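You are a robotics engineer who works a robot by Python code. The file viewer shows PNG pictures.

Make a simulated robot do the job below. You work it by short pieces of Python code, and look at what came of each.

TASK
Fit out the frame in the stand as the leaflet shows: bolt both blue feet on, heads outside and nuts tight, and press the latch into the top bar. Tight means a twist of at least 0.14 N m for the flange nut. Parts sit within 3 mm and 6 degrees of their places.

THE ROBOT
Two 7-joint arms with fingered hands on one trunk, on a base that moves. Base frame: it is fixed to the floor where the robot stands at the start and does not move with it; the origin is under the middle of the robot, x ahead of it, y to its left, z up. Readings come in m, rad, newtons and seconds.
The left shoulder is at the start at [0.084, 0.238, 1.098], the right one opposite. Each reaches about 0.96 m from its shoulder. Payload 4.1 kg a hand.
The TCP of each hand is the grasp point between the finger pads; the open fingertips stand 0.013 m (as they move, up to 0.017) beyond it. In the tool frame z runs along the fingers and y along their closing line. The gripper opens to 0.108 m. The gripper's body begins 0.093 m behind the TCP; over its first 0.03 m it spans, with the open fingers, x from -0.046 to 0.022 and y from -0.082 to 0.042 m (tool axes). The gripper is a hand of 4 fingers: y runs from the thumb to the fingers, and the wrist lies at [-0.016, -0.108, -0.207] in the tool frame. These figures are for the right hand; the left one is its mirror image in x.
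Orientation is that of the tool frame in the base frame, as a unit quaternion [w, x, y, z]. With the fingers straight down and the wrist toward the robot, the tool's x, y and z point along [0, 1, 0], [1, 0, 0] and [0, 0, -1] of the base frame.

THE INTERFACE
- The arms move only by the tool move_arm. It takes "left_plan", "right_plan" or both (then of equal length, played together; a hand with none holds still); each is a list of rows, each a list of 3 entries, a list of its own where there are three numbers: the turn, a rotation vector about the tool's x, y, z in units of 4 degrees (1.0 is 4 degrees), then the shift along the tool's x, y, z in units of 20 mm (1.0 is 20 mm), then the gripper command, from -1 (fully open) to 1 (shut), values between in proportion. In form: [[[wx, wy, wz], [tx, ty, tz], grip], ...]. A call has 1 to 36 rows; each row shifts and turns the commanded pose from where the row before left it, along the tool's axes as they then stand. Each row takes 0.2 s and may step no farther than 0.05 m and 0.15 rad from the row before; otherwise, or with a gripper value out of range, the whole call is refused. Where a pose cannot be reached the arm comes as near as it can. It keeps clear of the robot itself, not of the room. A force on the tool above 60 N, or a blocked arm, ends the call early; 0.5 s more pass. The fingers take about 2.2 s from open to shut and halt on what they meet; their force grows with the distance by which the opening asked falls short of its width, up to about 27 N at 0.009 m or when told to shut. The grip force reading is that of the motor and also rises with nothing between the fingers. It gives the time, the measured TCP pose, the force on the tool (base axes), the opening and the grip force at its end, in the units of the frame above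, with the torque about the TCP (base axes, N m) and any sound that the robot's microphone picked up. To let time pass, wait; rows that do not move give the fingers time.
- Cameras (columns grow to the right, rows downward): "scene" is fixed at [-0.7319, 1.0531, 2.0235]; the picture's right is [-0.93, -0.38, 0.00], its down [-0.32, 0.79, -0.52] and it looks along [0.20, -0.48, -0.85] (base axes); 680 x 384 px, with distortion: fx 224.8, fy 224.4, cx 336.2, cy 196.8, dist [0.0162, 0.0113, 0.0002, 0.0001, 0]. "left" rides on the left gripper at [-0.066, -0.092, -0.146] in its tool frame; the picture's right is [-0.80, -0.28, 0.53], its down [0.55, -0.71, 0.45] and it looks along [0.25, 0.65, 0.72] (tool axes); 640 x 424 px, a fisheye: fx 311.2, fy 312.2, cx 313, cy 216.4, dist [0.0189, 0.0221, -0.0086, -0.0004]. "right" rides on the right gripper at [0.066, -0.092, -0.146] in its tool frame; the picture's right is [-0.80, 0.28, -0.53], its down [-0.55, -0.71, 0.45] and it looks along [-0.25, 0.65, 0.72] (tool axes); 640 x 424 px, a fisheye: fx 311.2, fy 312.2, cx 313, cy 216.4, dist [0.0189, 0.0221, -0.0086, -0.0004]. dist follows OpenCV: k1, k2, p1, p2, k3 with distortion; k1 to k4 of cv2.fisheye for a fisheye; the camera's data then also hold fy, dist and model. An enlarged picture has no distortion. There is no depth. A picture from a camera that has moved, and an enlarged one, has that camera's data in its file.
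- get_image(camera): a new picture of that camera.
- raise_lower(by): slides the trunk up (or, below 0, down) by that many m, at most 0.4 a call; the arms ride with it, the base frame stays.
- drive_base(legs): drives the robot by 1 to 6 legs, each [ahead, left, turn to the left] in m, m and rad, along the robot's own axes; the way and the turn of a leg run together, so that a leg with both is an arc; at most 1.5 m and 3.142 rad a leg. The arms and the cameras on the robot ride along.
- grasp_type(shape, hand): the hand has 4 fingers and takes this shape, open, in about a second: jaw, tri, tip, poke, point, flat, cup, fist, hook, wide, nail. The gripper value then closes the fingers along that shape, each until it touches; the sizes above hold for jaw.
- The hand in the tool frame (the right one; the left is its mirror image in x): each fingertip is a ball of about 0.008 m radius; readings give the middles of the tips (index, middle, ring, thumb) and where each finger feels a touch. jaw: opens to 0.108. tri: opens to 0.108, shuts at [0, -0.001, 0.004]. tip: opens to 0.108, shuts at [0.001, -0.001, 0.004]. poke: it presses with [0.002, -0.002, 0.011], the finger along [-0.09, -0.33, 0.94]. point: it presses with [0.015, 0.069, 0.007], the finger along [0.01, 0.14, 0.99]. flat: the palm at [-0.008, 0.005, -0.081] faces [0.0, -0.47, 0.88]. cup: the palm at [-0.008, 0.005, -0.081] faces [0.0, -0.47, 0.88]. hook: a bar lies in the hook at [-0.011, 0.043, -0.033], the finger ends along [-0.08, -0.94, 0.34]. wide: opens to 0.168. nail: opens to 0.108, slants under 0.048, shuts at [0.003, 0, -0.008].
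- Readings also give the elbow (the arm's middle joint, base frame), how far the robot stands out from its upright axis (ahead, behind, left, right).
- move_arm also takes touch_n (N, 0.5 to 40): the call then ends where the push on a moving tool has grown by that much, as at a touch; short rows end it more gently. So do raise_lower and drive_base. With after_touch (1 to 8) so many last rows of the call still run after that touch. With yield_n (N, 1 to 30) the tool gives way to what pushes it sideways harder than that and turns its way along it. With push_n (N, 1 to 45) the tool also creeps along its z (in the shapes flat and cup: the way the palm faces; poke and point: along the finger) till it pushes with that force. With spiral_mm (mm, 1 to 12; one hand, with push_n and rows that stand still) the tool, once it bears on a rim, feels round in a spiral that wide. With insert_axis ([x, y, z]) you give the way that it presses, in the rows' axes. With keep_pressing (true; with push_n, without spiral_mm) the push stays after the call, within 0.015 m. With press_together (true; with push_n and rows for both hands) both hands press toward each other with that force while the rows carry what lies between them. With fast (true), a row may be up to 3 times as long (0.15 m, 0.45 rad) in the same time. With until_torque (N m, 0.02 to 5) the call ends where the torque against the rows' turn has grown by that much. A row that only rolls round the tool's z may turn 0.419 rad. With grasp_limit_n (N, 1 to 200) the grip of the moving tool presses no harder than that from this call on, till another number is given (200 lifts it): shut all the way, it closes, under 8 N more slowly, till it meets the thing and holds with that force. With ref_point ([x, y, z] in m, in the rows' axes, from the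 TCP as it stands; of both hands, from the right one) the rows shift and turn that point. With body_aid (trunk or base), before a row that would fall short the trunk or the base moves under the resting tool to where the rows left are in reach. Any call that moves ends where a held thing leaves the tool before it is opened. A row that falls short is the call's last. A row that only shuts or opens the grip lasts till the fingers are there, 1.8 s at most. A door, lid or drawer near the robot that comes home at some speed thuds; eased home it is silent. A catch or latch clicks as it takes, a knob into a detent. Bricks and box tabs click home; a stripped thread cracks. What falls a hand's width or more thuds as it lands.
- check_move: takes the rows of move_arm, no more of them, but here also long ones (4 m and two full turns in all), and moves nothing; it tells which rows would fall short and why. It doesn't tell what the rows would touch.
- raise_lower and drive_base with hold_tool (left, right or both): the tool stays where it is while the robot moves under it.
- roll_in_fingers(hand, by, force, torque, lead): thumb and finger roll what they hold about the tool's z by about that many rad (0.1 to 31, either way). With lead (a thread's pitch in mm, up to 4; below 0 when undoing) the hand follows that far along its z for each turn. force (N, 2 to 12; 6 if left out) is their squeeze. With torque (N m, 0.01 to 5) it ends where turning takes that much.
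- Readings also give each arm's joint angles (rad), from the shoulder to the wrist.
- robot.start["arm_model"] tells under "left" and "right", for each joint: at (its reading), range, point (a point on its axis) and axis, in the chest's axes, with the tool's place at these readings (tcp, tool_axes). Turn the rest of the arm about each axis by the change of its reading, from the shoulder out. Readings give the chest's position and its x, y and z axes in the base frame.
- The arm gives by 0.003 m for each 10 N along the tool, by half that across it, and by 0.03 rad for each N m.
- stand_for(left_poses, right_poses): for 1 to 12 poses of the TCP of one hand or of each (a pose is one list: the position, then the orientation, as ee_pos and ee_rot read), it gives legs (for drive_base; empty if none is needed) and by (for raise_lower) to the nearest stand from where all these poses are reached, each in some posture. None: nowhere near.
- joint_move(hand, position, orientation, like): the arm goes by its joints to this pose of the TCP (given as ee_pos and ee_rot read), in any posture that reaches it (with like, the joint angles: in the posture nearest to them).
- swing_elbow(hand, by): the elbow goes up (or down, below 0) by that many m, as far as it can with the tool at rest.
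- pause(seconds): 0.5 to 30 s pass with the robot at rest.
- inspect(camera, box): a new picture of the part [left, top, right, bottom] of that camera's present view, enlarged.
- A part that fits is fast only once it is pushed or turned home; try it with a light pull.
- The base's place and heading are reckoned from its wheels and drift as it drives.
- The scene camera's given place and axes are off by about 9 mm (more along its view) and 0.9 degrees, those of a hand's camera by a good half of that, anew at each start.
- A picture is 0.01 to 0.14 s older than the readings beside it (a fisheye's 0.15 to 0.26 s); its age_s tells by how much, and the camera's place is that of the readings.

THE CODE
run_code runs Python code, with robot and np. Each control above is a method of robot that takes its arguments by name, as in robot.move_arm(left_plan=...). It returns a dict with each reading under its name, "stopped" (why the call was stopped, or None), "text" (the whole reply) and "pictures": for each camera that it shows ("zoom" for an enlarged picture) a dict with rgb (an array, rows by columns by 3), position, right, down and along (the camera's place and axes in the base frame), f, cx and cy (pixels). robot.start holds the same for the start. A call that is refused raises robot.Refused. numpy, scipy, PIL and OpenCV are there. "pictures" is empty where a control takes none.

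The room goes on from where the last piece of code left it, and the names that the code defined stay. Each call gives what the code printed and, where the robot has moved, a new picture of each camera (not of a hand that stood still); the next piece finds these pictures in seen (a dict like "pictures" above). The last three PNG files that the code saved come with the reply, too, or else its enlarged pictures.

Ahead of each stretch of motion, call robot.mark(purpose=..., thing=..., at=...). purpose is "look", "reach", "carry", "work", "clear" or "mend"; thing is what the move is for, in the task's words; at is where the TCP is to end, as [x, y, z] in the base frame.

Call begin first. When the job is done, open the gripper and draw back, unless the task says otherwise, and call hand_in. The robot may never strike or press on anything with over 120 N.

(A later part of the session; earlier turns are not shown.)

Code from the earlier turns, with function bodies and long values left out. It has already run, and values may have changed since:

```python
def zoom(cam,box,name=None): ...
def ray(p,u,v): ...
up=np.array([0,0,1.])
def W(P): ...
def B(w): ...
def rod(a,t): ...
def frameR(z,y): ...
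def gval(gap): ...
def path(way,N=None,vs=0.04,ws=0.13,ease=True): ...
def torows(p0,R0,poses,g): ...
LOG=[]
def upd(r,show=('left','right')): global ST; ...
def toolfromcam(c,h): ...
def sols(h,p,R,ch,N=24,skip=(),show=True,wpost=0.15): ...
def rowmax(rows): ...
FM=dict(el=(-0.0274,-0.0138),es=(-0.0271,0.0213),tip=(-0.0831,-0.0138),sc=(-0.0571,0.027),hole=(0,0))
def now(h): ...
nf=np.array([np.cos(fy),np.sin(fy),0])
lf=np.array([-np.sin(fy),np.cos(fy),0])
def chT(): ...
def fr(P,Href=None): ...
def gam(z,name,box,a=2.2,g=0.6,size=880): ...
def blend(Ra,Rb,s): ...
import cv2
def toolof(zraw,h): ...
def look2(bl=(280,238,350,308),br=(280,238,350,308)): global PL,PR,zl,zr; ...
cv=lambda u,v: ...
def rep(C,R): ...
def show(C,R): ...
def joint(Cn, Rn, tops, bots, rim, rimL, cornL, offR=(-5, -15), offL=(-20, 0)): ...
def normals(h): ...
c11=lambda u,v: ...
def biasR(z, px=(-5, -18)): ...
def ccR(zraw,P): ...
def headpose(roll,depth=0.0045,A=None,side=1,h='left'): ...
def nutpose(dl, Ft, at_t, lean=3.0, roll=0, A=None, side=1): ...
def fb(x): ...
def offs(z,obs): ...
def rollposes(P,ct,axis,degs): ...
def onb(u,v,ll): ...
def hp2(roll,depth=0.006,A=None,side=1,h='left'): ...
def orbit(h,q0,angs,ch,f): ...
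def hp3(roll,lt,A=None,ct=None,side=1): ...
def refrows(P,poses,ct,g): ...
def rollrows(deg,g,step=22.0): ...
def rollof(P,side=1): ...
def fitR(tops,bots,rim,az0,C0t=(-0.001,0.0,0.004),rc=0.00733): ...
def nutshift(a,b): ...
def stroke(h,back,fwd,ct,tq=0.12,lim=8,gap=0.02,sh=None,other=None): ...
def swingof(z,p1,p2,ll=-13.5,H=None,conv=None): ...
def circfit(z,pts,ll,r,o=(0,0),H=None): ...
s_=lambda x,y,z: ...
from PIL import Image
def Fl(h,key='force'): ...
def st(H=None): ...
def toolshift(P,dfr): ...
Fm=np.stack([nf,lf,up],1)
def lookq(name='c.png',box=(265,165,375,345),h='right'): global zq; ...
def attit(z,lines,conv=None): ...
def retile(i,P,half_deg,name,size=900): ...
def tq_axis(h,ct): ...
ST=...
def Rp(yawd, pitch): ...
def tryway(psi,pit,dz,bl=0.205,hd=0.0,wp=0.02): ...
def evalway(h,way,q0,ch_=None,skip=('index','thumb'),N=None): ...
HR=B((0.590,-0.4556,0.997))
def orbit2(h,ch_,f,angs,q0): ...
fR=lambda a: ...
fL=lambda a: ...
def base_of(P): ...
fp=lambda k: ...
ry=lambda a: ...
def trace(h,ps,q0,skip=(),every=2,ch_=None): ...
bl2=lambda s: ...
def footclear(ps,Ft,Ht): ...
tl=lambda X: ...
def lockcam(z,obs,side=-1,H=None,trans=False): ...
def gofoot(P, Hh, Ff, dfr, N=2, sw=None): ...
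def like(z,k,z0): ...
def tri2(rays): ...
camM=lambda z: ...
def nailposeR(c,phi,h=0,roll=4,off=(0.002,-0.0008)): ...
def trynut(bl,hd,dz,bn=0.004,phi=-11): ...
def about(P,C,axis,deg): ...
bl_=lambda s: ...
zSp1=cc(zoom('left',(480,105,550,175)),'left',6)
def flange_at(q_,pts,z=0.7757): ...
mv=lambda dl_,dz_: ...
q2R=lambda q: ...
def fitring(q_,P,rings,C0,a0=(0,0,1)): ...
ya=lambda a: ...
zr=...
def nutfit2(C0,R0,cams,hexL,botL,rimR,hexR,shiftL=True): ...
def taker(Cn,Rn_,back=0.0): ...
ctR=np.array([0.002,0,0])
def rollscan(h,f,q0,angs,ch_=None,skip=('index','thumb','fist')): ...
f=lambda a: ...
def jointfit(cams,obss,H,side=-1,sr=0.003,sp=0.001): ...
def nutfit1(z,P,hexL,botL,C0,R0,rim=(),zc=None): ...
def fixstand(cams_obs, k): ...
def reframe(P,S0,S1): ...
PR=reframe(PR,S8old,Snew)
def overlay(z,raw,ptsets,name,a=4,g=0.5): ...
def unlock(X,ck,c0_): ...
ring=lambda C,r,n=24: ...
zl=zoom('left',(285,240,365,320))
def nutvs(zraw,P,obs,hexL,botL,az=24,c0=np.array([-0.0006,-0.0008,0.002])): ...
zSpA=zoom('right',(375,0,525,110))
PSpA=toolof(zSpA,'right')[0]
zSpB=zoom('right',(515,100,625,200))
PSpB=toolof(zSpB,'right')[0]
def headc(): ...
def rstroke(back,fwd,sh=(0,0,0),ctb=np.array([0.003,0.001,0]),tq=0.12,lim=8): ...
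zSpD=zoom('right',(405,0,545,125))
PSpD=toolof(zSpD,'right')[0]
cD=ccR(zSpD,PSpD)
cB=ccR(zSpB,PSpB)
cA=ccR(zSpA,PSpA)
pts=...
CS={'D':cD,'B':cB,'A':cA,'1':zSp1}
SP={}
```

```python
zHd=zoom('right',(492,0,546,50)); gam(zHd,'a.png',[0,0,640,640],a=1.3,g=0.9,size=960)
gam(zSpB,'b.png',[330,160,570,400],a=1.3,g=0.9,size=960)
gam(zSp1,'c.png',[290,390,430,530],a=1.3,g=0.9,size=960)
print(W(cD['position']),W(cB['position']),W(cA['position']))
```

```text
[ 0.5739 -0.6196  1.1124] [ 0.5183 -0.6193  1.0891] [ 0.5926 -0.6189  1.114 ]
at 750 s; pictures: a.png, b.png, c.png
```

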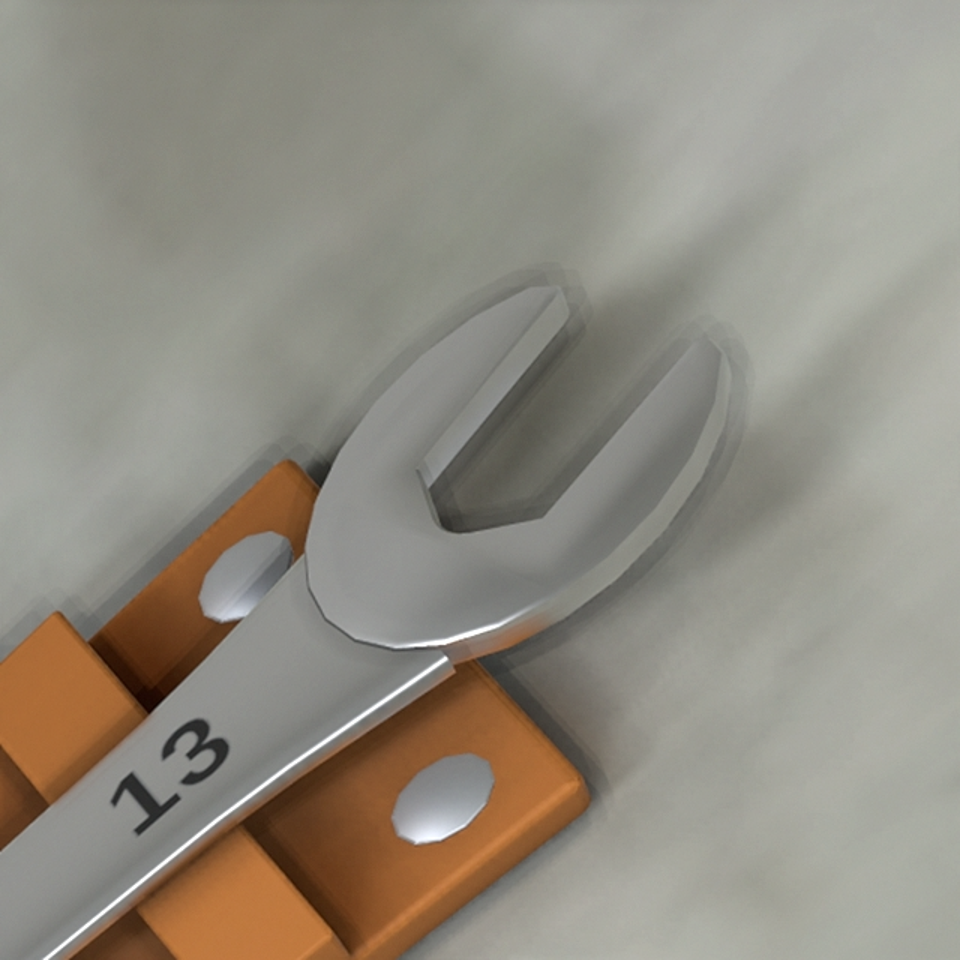

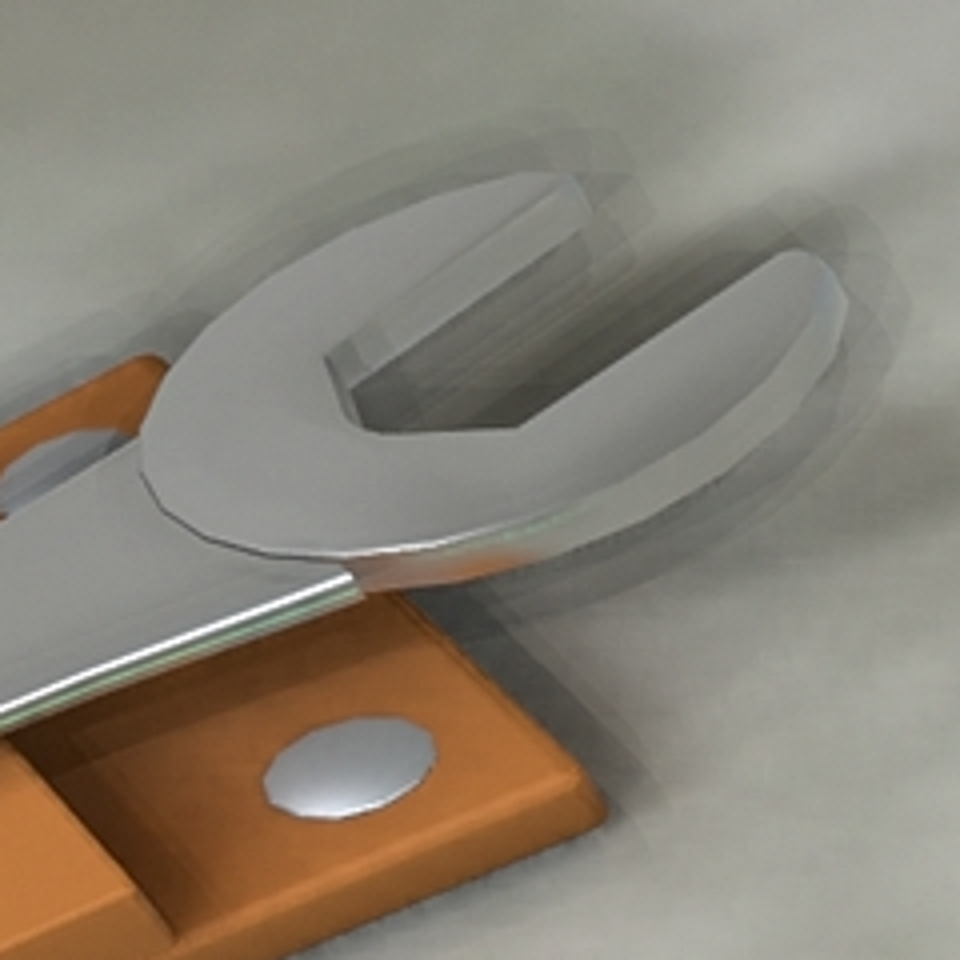

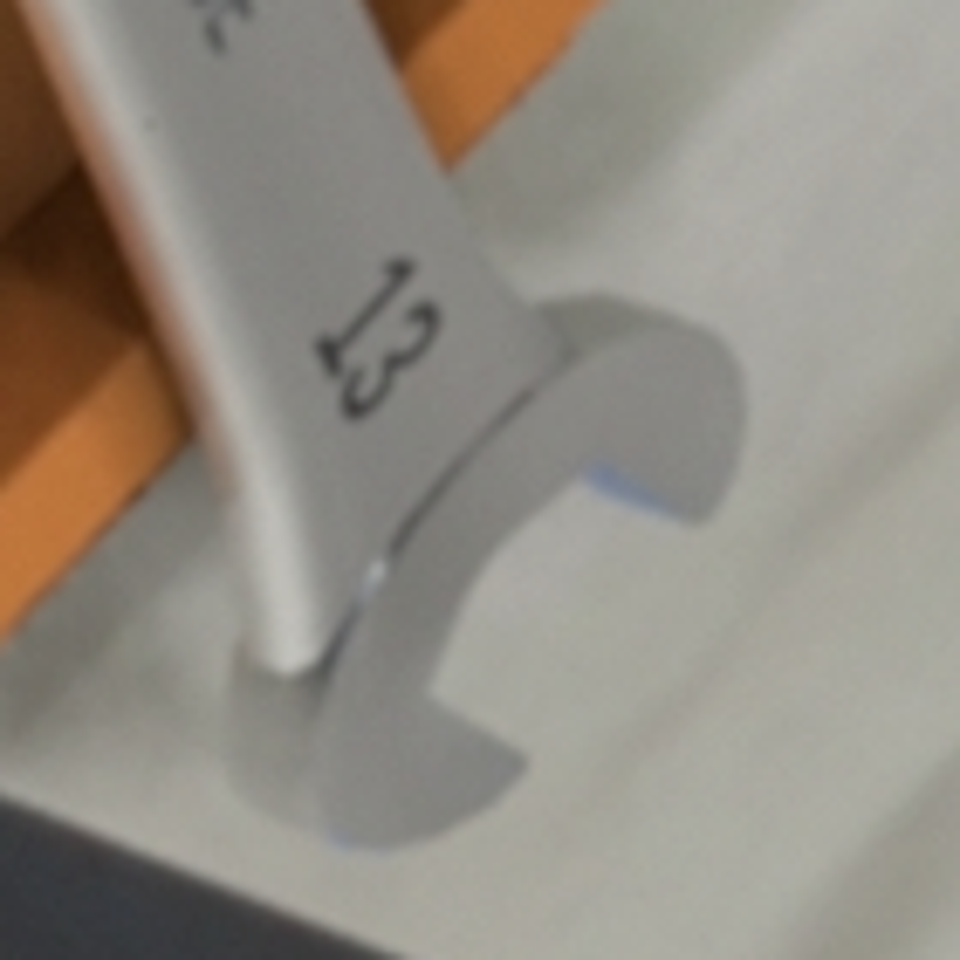

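```python
cH=ccR(zHd,PSpD)
def onz(c,p,z):
    o,d=ray(c,*cv(*p)); return o+d*(z-o[2])/d[2]
cb=lambda u,v:((330+u/4)*1.5,(160+v/4)*1.5)
for nm,p,q in (('tipA',(557,287),(567,175)),('tipB',(703,335),(797,250)),('th1',(416,468),(324,355)),('th3',(543,518),(522,426))):
    X,e=tri2([ray(cH,*cv(*p)),ray(cB,*cv(*cb(*q)))]); print(nm,W(X).round(4),e)
zt=0.7866
hp={'tipA':(557,287),'tipB':(703,335),'th1':(416,468),'th3':(543,518),'throat':(446,529),'outA':(372,405),'outA2':(470,318),'outB':(655,510),'outB2':(560,595),'outB3':(718,400),'back':(325,620)}
HP={k:onz(cH,p,zt) for k,p in hp.items()}
for k,v in HP.items(): print(k,W(v).round(4))
a1=HP['tipA']-HP['th1']; a2=HP['tipB']-HP['th3']; jd=a1/np.linalg.norm(a1)+a2/np.linalg.norm(a2); jd/=np.linalg.norm(jd); jn=np.cross(up,jd)
print('jaw dir',W(jd),np.degrees(np.arctan2(jd@nf,-jd@lf)),'width',(HP['th1']-HP['th3'])@jn,(HP['tipA']-HP['tipB'])@jn,'len',np.linalg.norm(a1),np.linalg.norm(a2))
for p in [(230,690),(400,527),(510,425),(240,722),(430,570),(560,462),(92,824)]: print(p,W(onz(cD,p,0.7853)).round(4))
```

```text
tipA [ 0.734  -0.6632  0.79  ] [np.float64(0.52), np.float64(0.52)]
tipB [ 0.7211 -0.6671  0.7889] [np.float64(0.48), np.float64(0.48)]
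th1 [ 0.73   -0.65    0.7898] [np.float64(0.49), np.float64(0.49)]
th3 [ 0.717  -0.6535  0.7906] [np.float64(0.59), np.float64(0.59)]
tipA [ 0.7357 -0.6631  0.7866]
tipB [ 0.7222 -0.667   0.7866]
th1 [ 0.7316 -0.6498  0.7866]
th3 [ 0.7188 -0.6533  0.7866]
throat [ 0.7246 -0.6486  0.7866]
outA [ 0.7398 -0.6505  0.7866]
outA2 [ 0.7395 -0.6583  0.7866]
outB [ 0.7121 -0.6583  0.7866]
outB2 [ 0.7117 -0.6509  0.7866]
outB3 [ 0.7164 -0.665   0.7866]
back [ 0.7259 -0.6391  0.7866]
jaw dir [ 0.2666 -0.9638  0.    ] 15.892541006317444 width 0.01320951007906652 0.014009085024467308 len 0.013942267042577781 0.014079858826243375
(230, 690) [ 0.7298 -0.55    0.7853]
(400, 527) [ 0.7317 -0.5937  0.7853]
(510, 425) [ 0.7322 -0.6171  0.7853]
(240, 722) [ 0.7214 -0.5479  0.7853]
(430, 570) [ 0.7189 -0.5933  0.7853]
(560, 462) [ 0.7183 -0.6193  0.7853]
(92, 824) [ 0.7274 -0.5061  0.7853]
at 750 s; pictures: none, as the robot has not moved
```

```python
print(FM)
ch=chT(); PR=now('right'); PL=now('left')
JC=B([0.7262,-0.6551,0.7833]); GS=B([0.7255,-0.586,0.7868]); Rs=frameR(-up,nf)
pre=(GS+0.06*up,Rs)
way=[PR,(PR[0]-0.03*lf,blend(PR[1],hp3(10,0.05,A=HR,ct=ctR,side=-1)[1],0.25)),(B([0.62,-0.56,0.96]),blend(PR[1],Rs,0.5)),(B([0.70,-0.586,0.885]),blend(PR[1],Rs,0.92)),pre]
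pr=evalway('right',way,ST['right_joint angles'],skip=())
trace('right',pr+[(GS,Rs)],ST['right_joint angles'],skip=('index','thumb'))
print(robot.check_move(right_plan=torows(PR[0],PR[1],pr+[(GS+0.03*up,Rs),(GS,Rs)],0))['text'])
for a in (-60,-90,-120):
    R=frameR(lf,ya(a)); sols('right',HR+0.017*lf+0.07*R[:,0]-0.0035*lf,R,ch,N=10)
```

```text
{'el': (-0.0274, -0.0138), 'es': (-0.0271, 0.0213), 'tip': (-0.0831, -0.0138), 'sc': (-0.0571, 0.027), 'hole': (0, 0)}
right 16 err 0.000 margin 0.23 [ 0.9   1.41 -1.08  2.28  1.3  -0.24  2.32] clear (np.float64(0.023), 'index', 'headR') 0 qend [ 1.18  1.05 -1.32  1.86  0.81 -1.11  1.28] elbow [ 0.38 -0.85  1.09]
0 [ 0.59 -0.49  0.99] [ 0.9   1.41 -1.08  2.28  1.3  -0.24  2.32] e0.000 elb [ 0.26 -0.94  1.11] wr [ 0.5  -0.69  1.05] 0.045 fist headR
2 [ 0.6  -0.52  0.99] [ 1.03  1.48 -1.18  2.25  1.51 -0.25  1.99] e0.000 elb [ 0.26 -0.94  1.14] wr [ 0.51 -0.72  1.07] 0.073 fist headR
4 [ 0.6  -0.53  0.98] [ 1.11  1.47 -1.17  2.2   1.6  -0.47  1.78] e0.000 elb [ 0.26 -0.93  1.15] wr [ 0.52 -0.72  1.1 ] 0.092 fist headR
6 [ 0.61 -0.55  0.97] [ 1.16  1.44 -1.16  2.16  1.55 -0.68  1.67] e0.000 elb [ 0.28 -0.93  1.16] wr [ 0.54 -0.71  1.12] 0.109 fist headR
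8 [ 0.63 -0.56  0.95] [ 1.2   1.38 -1.17  2.11  1.44 -0.85  1.58] e0.000 elb [ 0.3  -0.92  1.15] wr [ 0.56 -0.69  1.13] 0.123 palm headR
10 [ 0.66 -0.57  0.93] [ 1.21  1.29 -1.2   2.05  1.26 -0.97  1.49] e0.000 elb [ 0.33 -0.9   1.14] wr [ 0.58 -0.66  1.13] 0.103 cam legR
12 [ 0.68 -0.58  0.9 ] [ 1.22  1.2  -1.25  1.99  1.08 -1.06  1.39] e0.000 elb [ 0.35 -0.88  1.12] wr [ 0.59 -0.64  1.11] 0.076 cam headR
14 [ 0.71 -0.59  0.86] [ 1.2   1.1  -1.31  1.91  0.87 -1.11  1.3 ] e0.000 elb [ 0.37 -0.86  1.1 ] wr [ 0.61 -0.61  1.07] 0.031 cam headR
16 [ 0.73 -0.59  0.79] [ 1.08  1.   -1.33  1.8   0.7  -1.05  1.31] e0.000 elb [ 0.38 -0.84  1.05] wr [ 0.62 -0.6   0.99] 0.025 cam footR
every row is in reach
right fingertips at the last pose, as now bent (base frame): [[0.846, -0.356, 0.795], [0.837, -0.371, 0.851], [0.84, -0.389, 0.859], [0.825, -0.363, 0.796]]
    [ 0.36  0.88 -0.67  2.1   0.43  0.48  1.2 ] m 0.41 elbow [ 0.23 -0.86  0.88] (np.float64(0.019), 'fist', 'footR')
    [ 0.23  0.47 -0.01  2.17  2.19 -0.63 -0.45] m 0.34 elbow [ 0.2  -0.76  0.78] (np.float64(0.019), 'fist', 'footR')
    [ 0.54  1.05 -0.63  1.92 -2.63 -0.61 -1.72] m 0.23 elbow [ 0.27 -0.9   0.95] (np.float64(0.019), 'fist', 'footR')
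    [ 0.4   0.75 -0.67  1.8   0.05  0.94  1.08] m 0.71 elbow [ 0.25 -0.83  0.85] (np.float64(0.014), 'fist', 'footR')
    [ 0.29  0.42  0.02  1.9   2.54 -1.05 -1.2 ] m 0.32 elbow [ 0.22 -0.74  0.78] (np.float64(0.014), 'fist', 'footR')
    [ 0.64  0.99 -0.76  1.73 -2.76 -1.03 -2.07] m 0.10 elbow [ 0.3  -0.88  0.95] (np.float64(0.014), 'fist', 'footR')
    [ 0.63  0.82 -0.94  1.57  0.08  1.33  0.56] m 0.68 elbow [ 0.31 -0.83  0.9 ] (np.float64(0.011), 'thumb', 'footR')
    [ 0.43  0.45 -0.04  1.65  2.63 -1.44 -1.74] m 0.24 elbow [ 0.28 -0.74  0.81] (np.float64(0.011), 'thumb', 'footR')
at 754 s; pictures: scene
```

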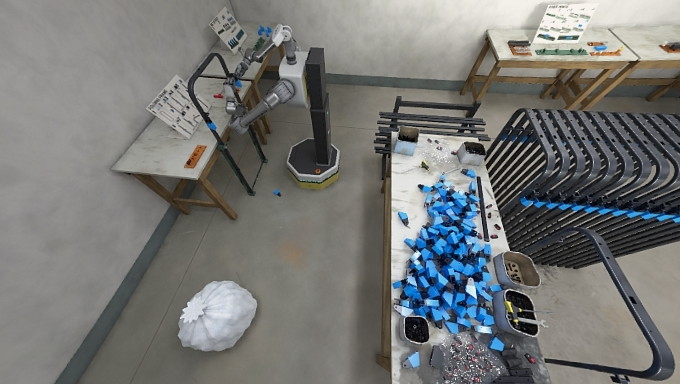

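```python
c=robot.get_image(camera='left')['pictures']['left']; I=(255*np.clip(c['rgb']/255*2,0,1)**0.7).astype('uint8').copy()
def fishproj(c,X):
    M=np.stack([c[a] for a in ('right','down','along')],1); v=(np.array(X)-c['position'])@M
    return cv2.fisheye.projectPoints(v.reshape(-1,1,3),np.zeros(3),np.zeros(3),np.array([[311.2,0,313],[0,312.2,216.4],[0,0,1]]),np.array([0.0189,0.0221,-0.0086,-0.0004]))[0].reshape(-1,2)
pc,Rc=toolfromcam(c,'left')
def lfoot(roll,lean,dl=0,dn=-0.006,dz=-0.054,yaw_=0):
    R=rod(up,np.radians(yaw_))@frameR(-lf*np.cos(np.radians(lean))+up*np.sin(np.radians(lean)),up*np.cos(np.radians(roll))+nf*np.sin(np.radians(roll)))
    return HR+dn*nf+dz*up+(0.009+dl)*lf-R@np.array([0,-0.001,0.0105]),R
I=cv2.resize(I,None,fx=3,fy=3,interpolation=cv2.INTER_CUBIC)
for (roll,lean,yw),col in (((0,5,0),(255,0,0)),((25,5,0),(0,255,0)),((0,-10,0),(0,0,255)),((0,0,20),(255,255,0))):
    T=lfoot(roll,lean,yaw_=yw); X=[pc+Rc@T[1].T@(p-T[0]) for p in ring(HR+0.018*lf,0.008)]
    for u,v in fishproj(c,X): cv2.circle(I,(int(u*3+1),int(v*3+1)),2,col,-1)
Image.fromarray(I[300:1100,600:1400]).save('a.png')
```

```text
at 757 s; pictures: a.png
```

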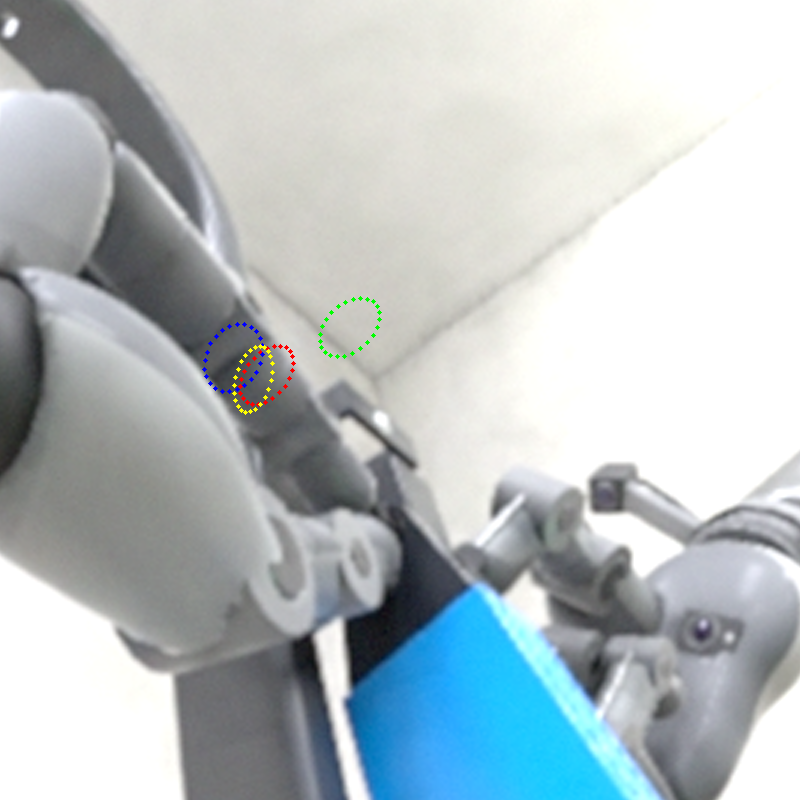

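```python
PR=now('right'); PL=now('left')
pre=(GS+0.055*up-0.004*lf,Rs)
way=[PR,(PR[0]-0.03*lf,blend(PR[1],hp3(10,0.05,A=HR,ct=ctR,side=-1)[1],0.25)),(B([0.62,-0.57,0.96]),blend(PR[1],Rs,0.5)),(B([0.70,-0.6,0.885]),blend(PR[1],Rs,0.92)),pre]
pr=[PR]+evalway('right',way,ST['right_joint angles'],skip=())
TL=lfoot(20,5,dl=0.016,dn=-0.009)
pl=evalway('left',[PL,(PL[0]+0.02*lf-0.004*up,PL[1]),(TL[0]+0.012*lf+0.012*up,blend(PL[1],TL[1],0.8)),TL],ST['left_joint angles'],N=9,skip=())
pl=[PL]*2+pl; pl+=[TL]*(len(pr)-len(pl))
rl=torows(PL[0],PL[1],pl,gval(0.004)); rr=torows(PR[0],PR[1],pr,[gval(0.02)]*3+[gval(0.04)]*(len(pr)-3))
print(rowmax(rl),rowmax(rr))
robot.mark(purpose='reach',thing='spanner',at=base_of(pre[0]))
r=upd(robot.move_arm(left_plan=rl,right_plan=rr)); 
r=upd(robot.grasp_type(shape='tri',hand='right'),show=()); st(HR); print(LOG[-1]['right_fingertips'])
look2((255,175,375,295),(190,200,390,400)); gam(zr,'b.png',[0,0,640,640],a=1.3,g=0.8,size=960)
```

```text
right 16 err 0.000 margin 0.23 [ 0.9   1.41 -1.08  2.28  1.3  -0.24  2.32] clear (np.float64(0.023), 'index', 'headR') 0 qend [ 1.16  1.06 -1.31  1.85  0.81 -1.1   1.27] elbow [ 0.38 -0.85  1.08]
left 9 err 0.000 margin 0.82 [ 0.8   0.62 -1.26  1.69  0.84  0.9   0.57] clear (np.float64(0.014), 'thumb', 'legR') 0 qend [ 0.79  0.61 -1.25  1.69  0.84  0.88  0.59] elbow [0.36 0.05 0.89]
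(np.float64(0.05476380075593254), np.float64(0.009043734921498216)) (np.float64(0.1248826802582337), np.float64(0.0258733666583288))
t 762.6 stopped: stopped in row 6 (left hand): the held thing left the tool; the commanded pose is now the measured one
left W [ 0.58   -0.3955  0.9926] F(W) [-0.7258  0.3914 -0.1   ] T(W) [ 0.0097 -0.0025 -0.01  ] gap 0.0056 gf 6.7 elbowW [0.3732 0.0519 0.9358] q [0.948, 0.623, -1.36, 1.625, 0.843, 1.121, 0.36]
right W [ 0.5911 -0.4958  0.9883] F(W) [ 0.1919 -0.4617  0.3   ] T(W) [ 0.0581 -0.0148  0.    ] gap 0.0387 gf 0.2 elbowW [ 0.259  -0.9284  1.1459] q [1.052, 1.492, -1.211, 2.255, 1.518, -0.223, 1.976]
  > left joints allow a turn about the tool's z of: [6.283, -4.538]
  > right joints allow a turn about the tool's z of: [2.269, -6.283]
  > stopped in row 6 (left hand): the held thing left the tool; the commanded pose is now the measured one
t 763.5 stopped: None
left [-0.  38.4 -5.2] gap 0.0024 gf 0.1 F [ 0.07 -0.12 -0.5 ] T [-0.06 -0.02  0.  ] touch None
right [  8.5 -62.   -9.6] gap 0.1038 gf 0.2 F [ 0.19 -0.05  0.1 ] T [-0.02  0.01  0.02] touch None
[[0.0084, 0.0622, 0.004], [-0.0092, 0.058, 0.0044], [-0.0268, -0.0073, -0.0598], [-0.0053, -0.0606, 0.0024]]
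at 764 s; pictures: scene, right, left, a.png, b.png
```

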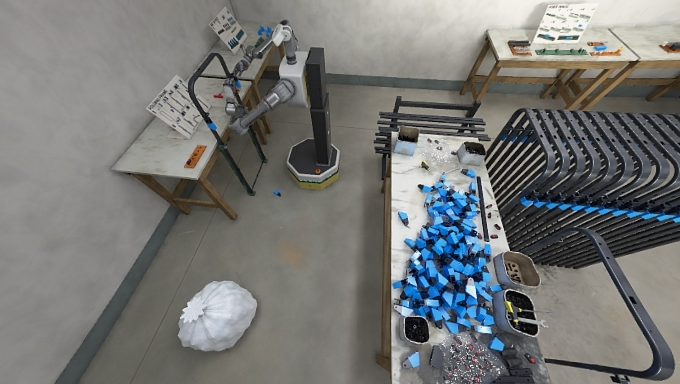

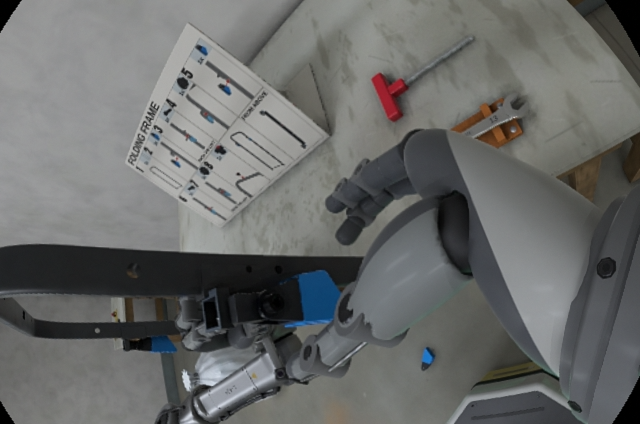

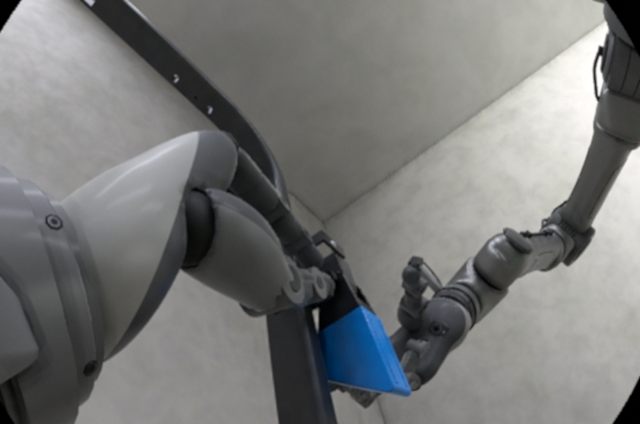

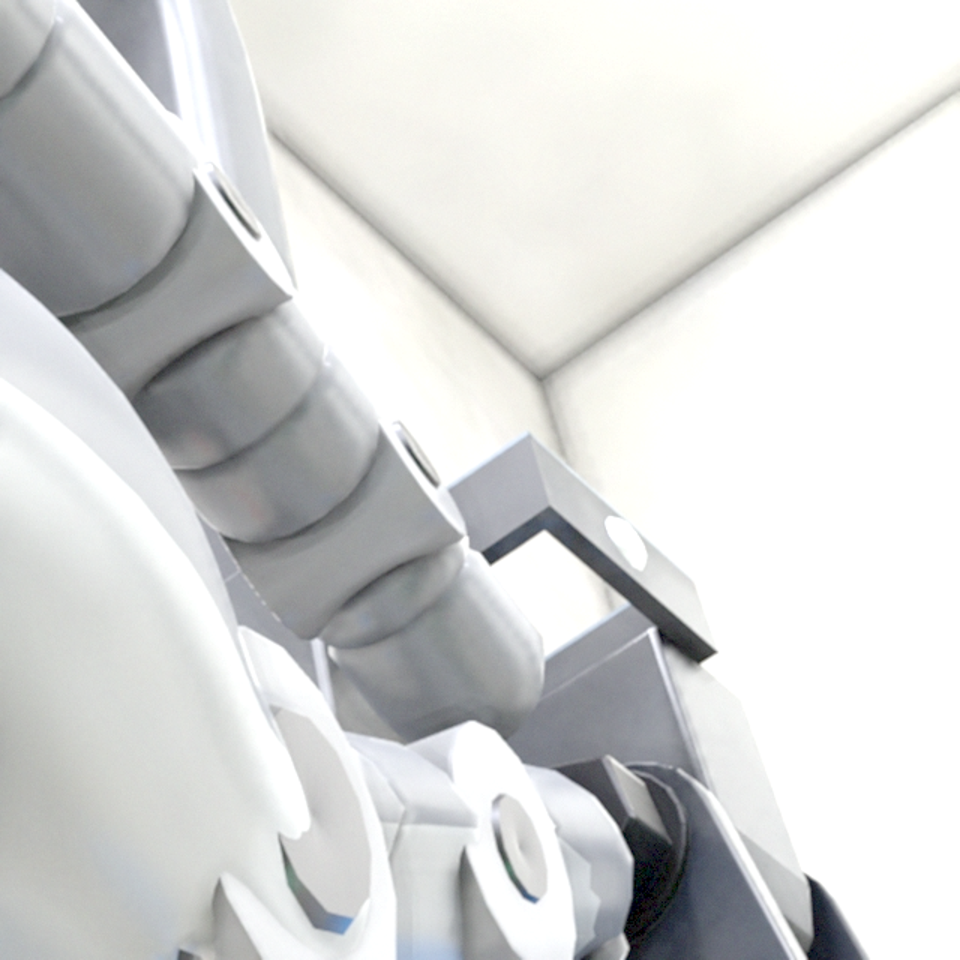

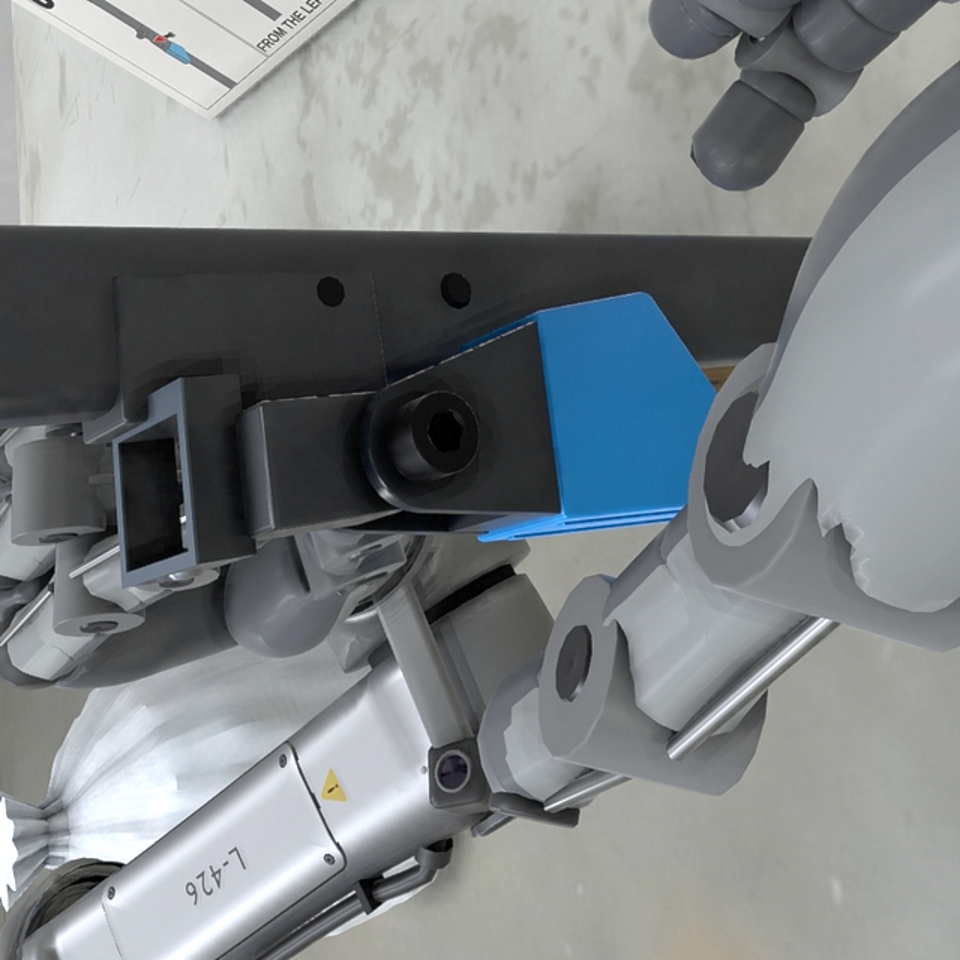

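```python
PR=now('right'); PL=now('left')
way=[PR,(B([0.625,-0.572,0.955]),blend(PR[1],Rs,0.45)),(B([0.70,-0.6,0.885]),blend(PR[1],Rs,0.9)),pre]
pr=evalway('right',way,ST['right_joint angles'],skip=())
pl=evalway('left',[PL,(PL[0]+0.012*lf-0.015*up,blend(PL[1],TL[1],0.3)),(TL[0]+0.01*lf+0.012*up,blend(PL[1],TL[1],0.85)),TL],ST['left_joint angles'],N=8,skip=())
pl+=[TL]*(len(pr)-len(pl))
rl=torows(PL[0],PL[1],pl,gval(0.004)); rr=torows(PR[0],PR[1],pr,gval(0.036))
print(rowmax(rl),rowmax(rr))
r=upd(robot.move_arm(left_plan=rl,right_plan=rr)); st(HR); print(LOG[-1]['right_fingertips'])
look2((275,165,385,275),(190,200,390,400)); gam(zr,'b.png',[0,0,640,640],a=1.3,g=0.8,size=960)
```

```text
right 14 err 0.000 margin 0.29 [ 1.06  1.49 -1.2   2.23  1.61 -0.27  1.86] clear (np.float64(0.029), 'cam', 'headR') 13 qend [ 1.16  1.05 -1.3   1.85  0.8  -1.1   1.27] elbow [ 0.38 -0.85  1.08]
left 8 err 0.000 margin 0.82 [ 0.81  0.63 -1.27  1.7   0.85  0.9   0.57] clear (np.float64(0.019), 'thumb', 'legR') 0 qend [ 0.79  0.61 -1.26  1.69  0.85  0.88  0.58] elbow [0.36 0.05 0.89]
(np.float64(0.05081818012907626), np.float64(0.008537811021321989)) (np.float64(0.11983141302653488), np.float64(0.025151410544988383))
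t 767.5 stopped: None
left W [ 0.5687 -0.3961  0.9426] F(W) [-0.4845  0.1235  0.6   ] T(W) [-0.0388  0.0099  0.01  ] gap 0.0024 gf 0.1 elbowW [0.3575 0.0716 0.9274] q [0.892, 0.66, -1.401, 1.733, 1.004, 0.974, 0.461]
right W [ 0.7229 -0.5619  0.842 ] F(W) [ 0.5624  0.9918 -1.6   ] T(W) [-0.0049 -0.0194 -0.01  ] gap 0.0353 gf 0.1 elbowW [ 0.3861 -0.8312  1.1232] q [1.307, 1.089, -1.513, 1.871, 0.817, -1.011, 1.379]
  > left joints allow a turn about the tool's z of: [4.014, -4.189]
  > right joints allow a turn about the tool's z of: [2.269, -0.698]
left [-10.7  36.6 -54.4] gap 0.0024 gf 0.1 F [-0.48  0.13  0.6 ] T [-0.04  0.01  0.01] touch None
right [ 139.9 -132.5 -155. ] gap 0.0353 gf 0.1 F [ 0.58  0.98 -1.6 ] T [-0.01 -0.02 -0.01] touch None
[[0.0088, 0.0264, 0.0044], [-0.0099, 0.0257, 0.0043], [-0.0268, -0.0073, -0.0598], [-0.0024, -0.0264, 0.0026]]
at 768 s; pictures: scene, right, left, a.png, b.png
```

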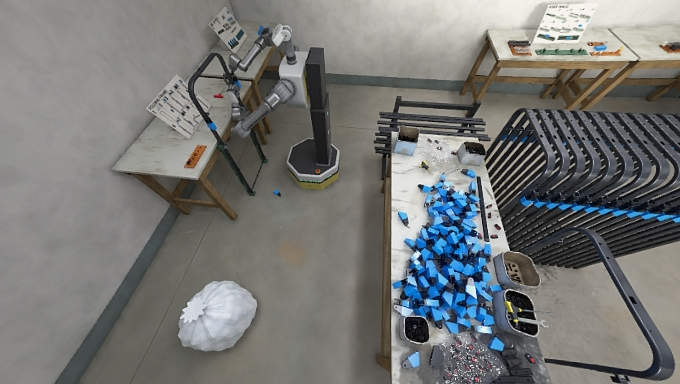

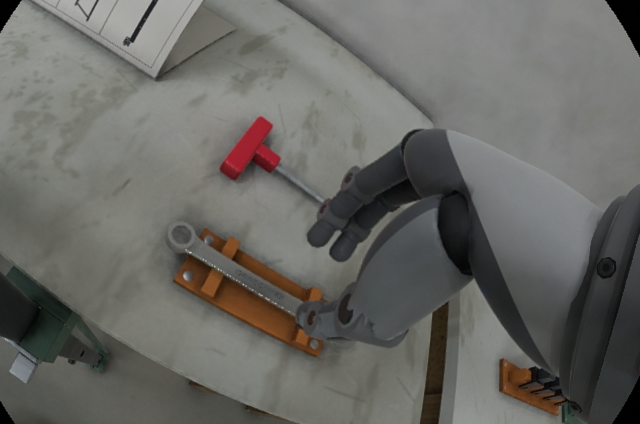

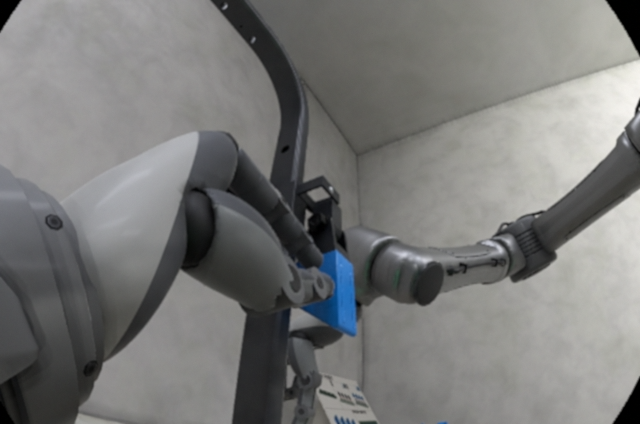

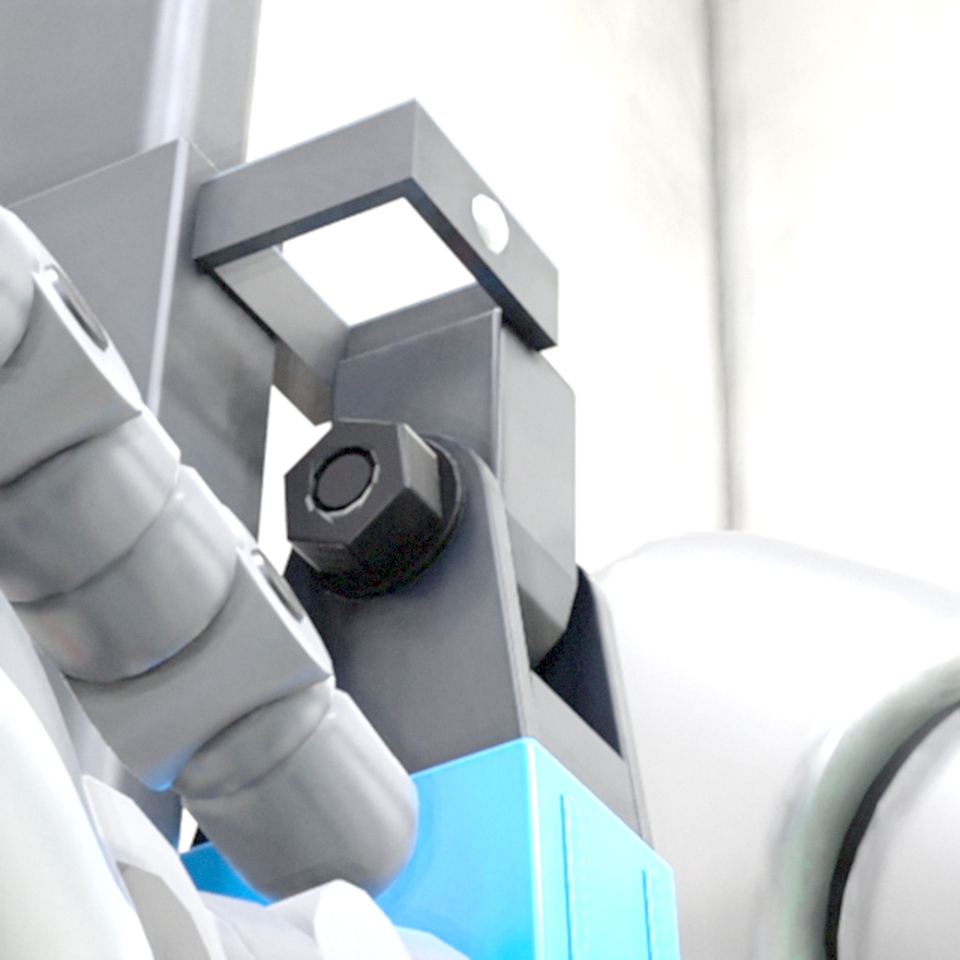

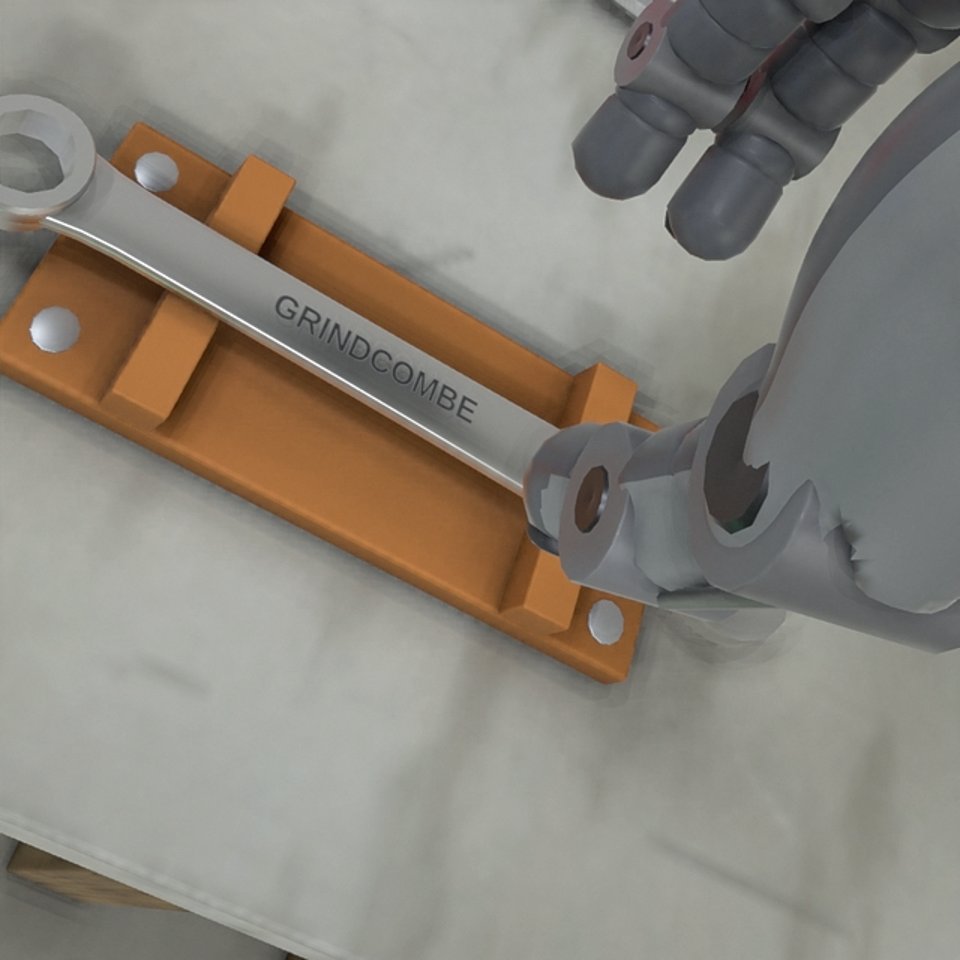

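```python
cE=ccR(zr,PR); CS['E']=cE
pts={'G':{'E':(288,308),'D':(256,685),'A':(278,546)},'E':{'E':(467,409),'D':(408,550),'B':(258,581),'A':(429,382)},'ring':{'E':(22,148),'D':(92,824),'A':(114,711)},'screw3':{'E':(55,329),'D':(208,831),'A':(237,708)},'screw':{'E':(605,622),'D':(706,428),'B':(626,528)},'rib2a':{'E':(253,155),'D':(156,670)},'rib2b':{'E':(297,180),'D':(188,642)},'rib1a':{'E':(599,362),'D':(466,377)}}
for k,o in pts.items():
    X,e=tri2([ray(CS[c],*cv(*p)) for c,p in o.items()]); print(k,W(X).round(4),e,'| E alone on .7853:',W(onz(cE,o['E'],0.7853)).round(4))
for p in [(210,226),(400,338),(555,428),(200,301),(400,414),(520,482),(200,312),(400,427),(520,495)]: print(p,W(onz(cE,p,0.7853)).round(4),W(onz(cE,p,0.7815)).round(4))
print(W(PR[0]),PR[1].T@Fm)
```

```text
G [ 0.7269 -0.5547  0.7858] [np.float64(0.62), np.float64(1.0), np.float64(0.48)] | E alone on .7853: [ 0.7278 -0.5549  0.7853]
E [ 0.7282 -0.5921  0.7832] [np.float64(0.24), np.float64(0.99), np.float64(0.6), np.float64(0.66)] | E alone on .7853: [ 0.7275 -0.5913  0.7853]
ring [ 0.7294 -0.5052  0.7841] [np.float64(0.79), np.float64(1.28), np.float64(0.57)] | E alone on .7853: [ 0.7297 -0.5053  0.7853]
screw3 [ 0.7109 -0.5248  0.7715] [np.float64(0.77), np.float64(1.2), np.float64(0.55)] | E alone on .7853: [ 0.7066 -0.5245  0.7853]
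screw [ 0.7114 -0.6385  0.7681] [np.float64(0.33), np.float64(0.91), np.float64(0.82)] | E alone on .7853: [ 0.7055 -0.6288  0.7853]
rib2a [ 0.7515 -0.5378  0.7807] [np.float64(0.68), np.float64(0.68)] | E alone on .7853: [ 0.7496 -0.5373  0.7853]
rib2b [ 0.7518 -0.5469  0.7799] [np.float64(1.01), np.float64(1.01)] | E alone on .7853: [ 0.7498 -0.5461  0.7853]
rib1a [ 0.7522 -0.6165  0.7783] [np.float64(0.66), np.float64(0.66)] | E alone on .7853: [ 0.7489 -0.6133  0.7853]
(210, 226) [ 0.7338 -0.5369  0.7853] [ 0.7358 -0.5373  0.7815]
(400, 338) [ 0.733  -0.575   0.7853] [ 0.7349 -0.5761  0.7815]
(555, 428) [ 0.7325 -0.6086  0.7853] [ 0.7344 -0.6104  0.7815]
(200, 301) [ 0.7215 -0.5415  0.7853] [ 0.7231 -0.5419  0.7815]
(400, 414) [ 0.7208 -0.5802  0.7853] [ 0.7225 -0.5814  0.7815]
(520, 482) [ 0.7204 -0.6053  0.7853] [ 0.722  -0.607   0.7815]
(200, 312) [ 0.7198 -0.5423  0.7853] [ 0.7215 -0.5428  0.7815]
(400, 427) [ 0.7188 -0.5811  0.7853] [ 0.7204 -0.5823  0.7815]
(520, 495) [ 0.7183 -0.6061  0.7853] [ 0.7199 -0.6078  0.7815]
[ 0.7275 -0.5907  0.8408] [[ 0.0044  1.     -0.0013]
 [ 1.     -0.0044  0.0035]
 [ 0.0035 -0.0013 -1.    ]]
at 768 s; pictures: none, as the robot has not moved
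```

```python
GS=B([0.727,-0.586,0.7855]); PRpre=PR
rows=torows(PR[0],PR[1],path([PR,(GS+0.02*up,Rs),(GS,Rs)],N=5),[gval(0.032),gval(0.028)]+[gval(0.024)]*3)
robot.mark(purpose='reach',thing='spanner',at=base_of(GS))
r=upd(robot.move_arm(right_plan=rows),show=('right',)); print(LOG[-1]['right_fingertips'])
zr=zoom('right',(200,170,380,350)); PR=toolof(zr,'right')[0]; gam(zr,'b.png',[0,0,640,640],a=1.4,g=0.8,size=960); print(W(PR[0]))
```

```text
t 768.9 stopped: None
right W [ 0.7211 -0.5578  0.788 ] F(W) [ 0.0494  0.1938 -0.5   ] T(W) [-0.0072  0.0122 -0.02  ] gap 0.0238 gf 0.1 elbowW [ 0.3908 -0.8264  1.0873] q [1.213, 1.031, -1.52, 1.815, 0.71, -0.967, 1.412]
  > right joints allow a turn about the tool's z of: [2.269, -0.698]
[[0.0096, 0.0186, 0.0036], [-0.0095, 0.0189, 0.0036], [-0.0268, -0.0073, -0.0598], [-0.0013, -0.0184, 0.0028]]
[ 0.7257 -0.5843  0.7883]
at 769 s; pictures: scene, right, b.png
```

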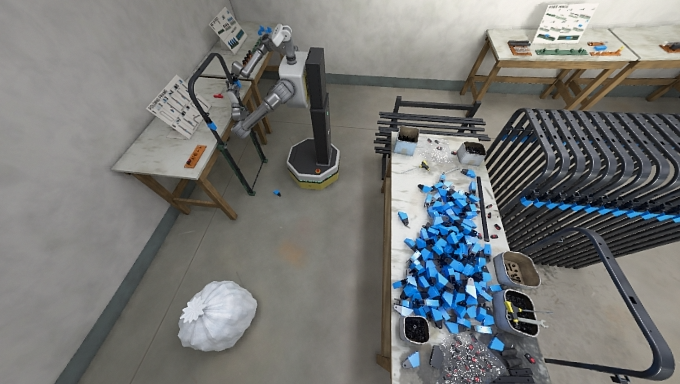

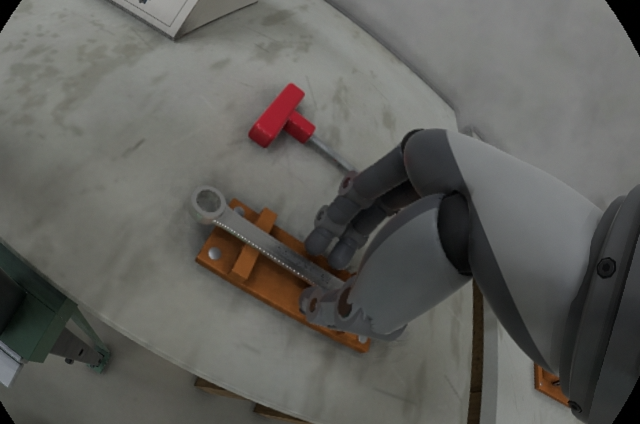

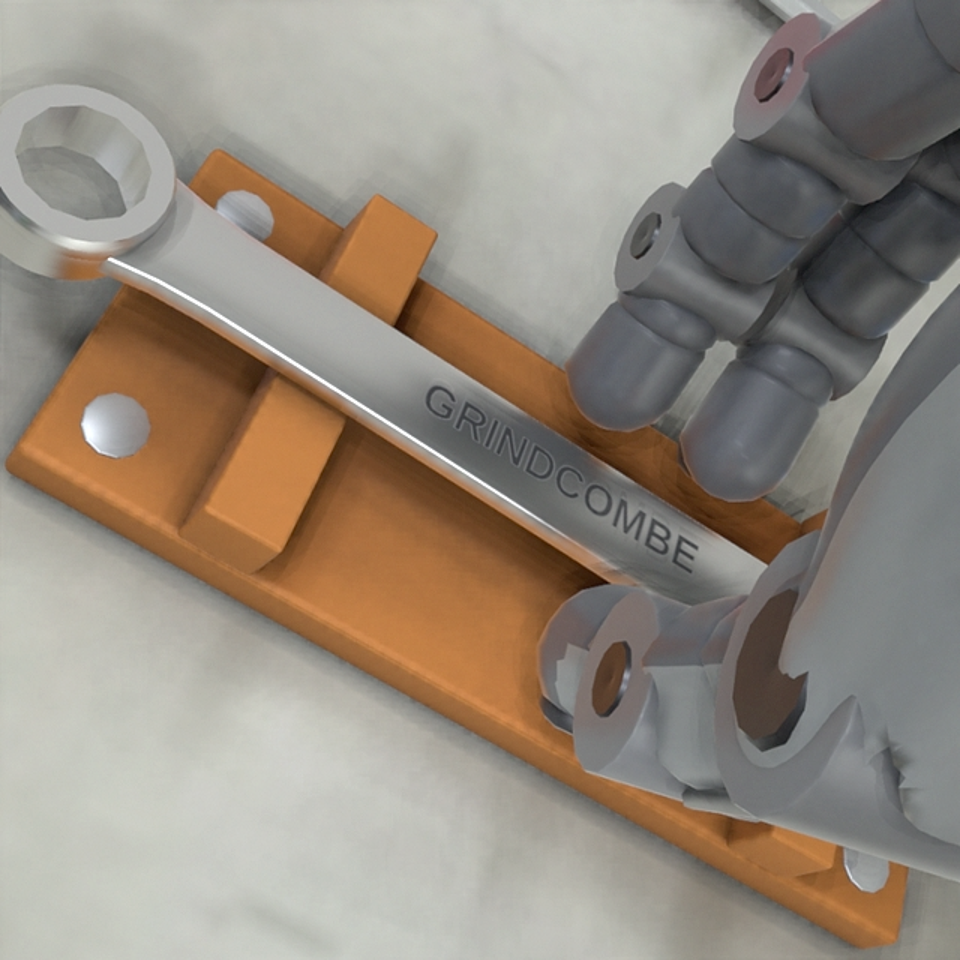

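```python
cF=ccR(zr,PR); CS['F']=cF
ptsF={'G':(441,402),'E':(683,553),'rib2a':(378,195),'rib2b':(437,233),'screw3':(116,425),'ring':(82,165)}
for k,p in ptsF.items():
    X,e=tri2([ray(cF,*cv(*p))]+[ray(CS[c],*cv(*q)) for c,q in pts[k].items()]); X2,e2=tri2([ray(cF,*cv(*p)),ray(cE,*cv(*pts[k]['E']))])
    print(k,W(X).round(4),np.round(e,1),'tool',(PR[1].T@(X-PR[0])*1000).round(1),'| E+F',W(X2).round(4),np.round(e2,1))
# scale: the length G..E is 37.5 mm
for zz in (0.783,0.785,0.787):
    print(zz,np.linalg.norm(onz(cF,ptsF['G'],zz)-onz(cF,ptsF['E'],zz)).round(4),np.linalg.norm(onz(cE,pts['G']['E'],zz)-onz(cE,pts['E']['E'],zz)).round(4),np.linalg.norm(onz(cD,pts['G']['D'],zz)-onz(cD,pts['E']['D'],zz)).round(4), (PR[1].T@(onz(cF,ptsF['E'],zz)-PR[0])*1000).round(1))
print(W(now('right')[0]))
```

```text
G [ 0.7276 -0.5544  0.7839] [0.5 1.  0.8 0.6] tool [29.9  1.8  4.4] | E+F [ 0.7326 -0.5566  0.7753] [0.2 0.2]
E [ 0.7286 -0.5921  0.7822] [0.6 0.4 0.9 0.8 0.7] tool [-7.8  2.9  6.2] | E+F [ 0.7315 -0.5945  0.7768] [0. 0.]
rib2a [ 0.7528 -0.5373  0.7783] [0.6 1.  0.7] tool [47.1 26.9 10.2] | E+F [ 0.7576 -0.5382  0.7718] [0.4 0.4]
rib2b [ 0.7529 -0.5466  0.778 ] [0.6 1.1 1.1] tool [37.8 27.  10.4] | E+F [ 0.758  -0.5478  0.7713] [0.4 0.4]
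screw3 [ 0.7115 -0.5243  0.7694] [0.6 1.1 1.  0.7] tool [ 60.  -14.4  18.9] | E+F [ 0.7173 -0.5252  0.7563] [0.3 0.3]
ring [ 0.7297 -0.505   0.7832] [0.2 0.9 1.2 0.6] tool [79.3  3.7  5.1] | E+F [ 0.734  -0.5047  0.7762] [0.1 0.1]
0.783 0.037 0.0369 0.0377 [-6.9  1.7  5.4]
0.785 0.0365 0.0365 0.0374 [-5.9  0.4  3.4]
0.787 0.036 0.0361 0.0372 [-4.8 -0.9  1.3]
[ 0.7261 -0.5845  0.7882]
at 769 s; pictures: none, as the robot has not moved
```

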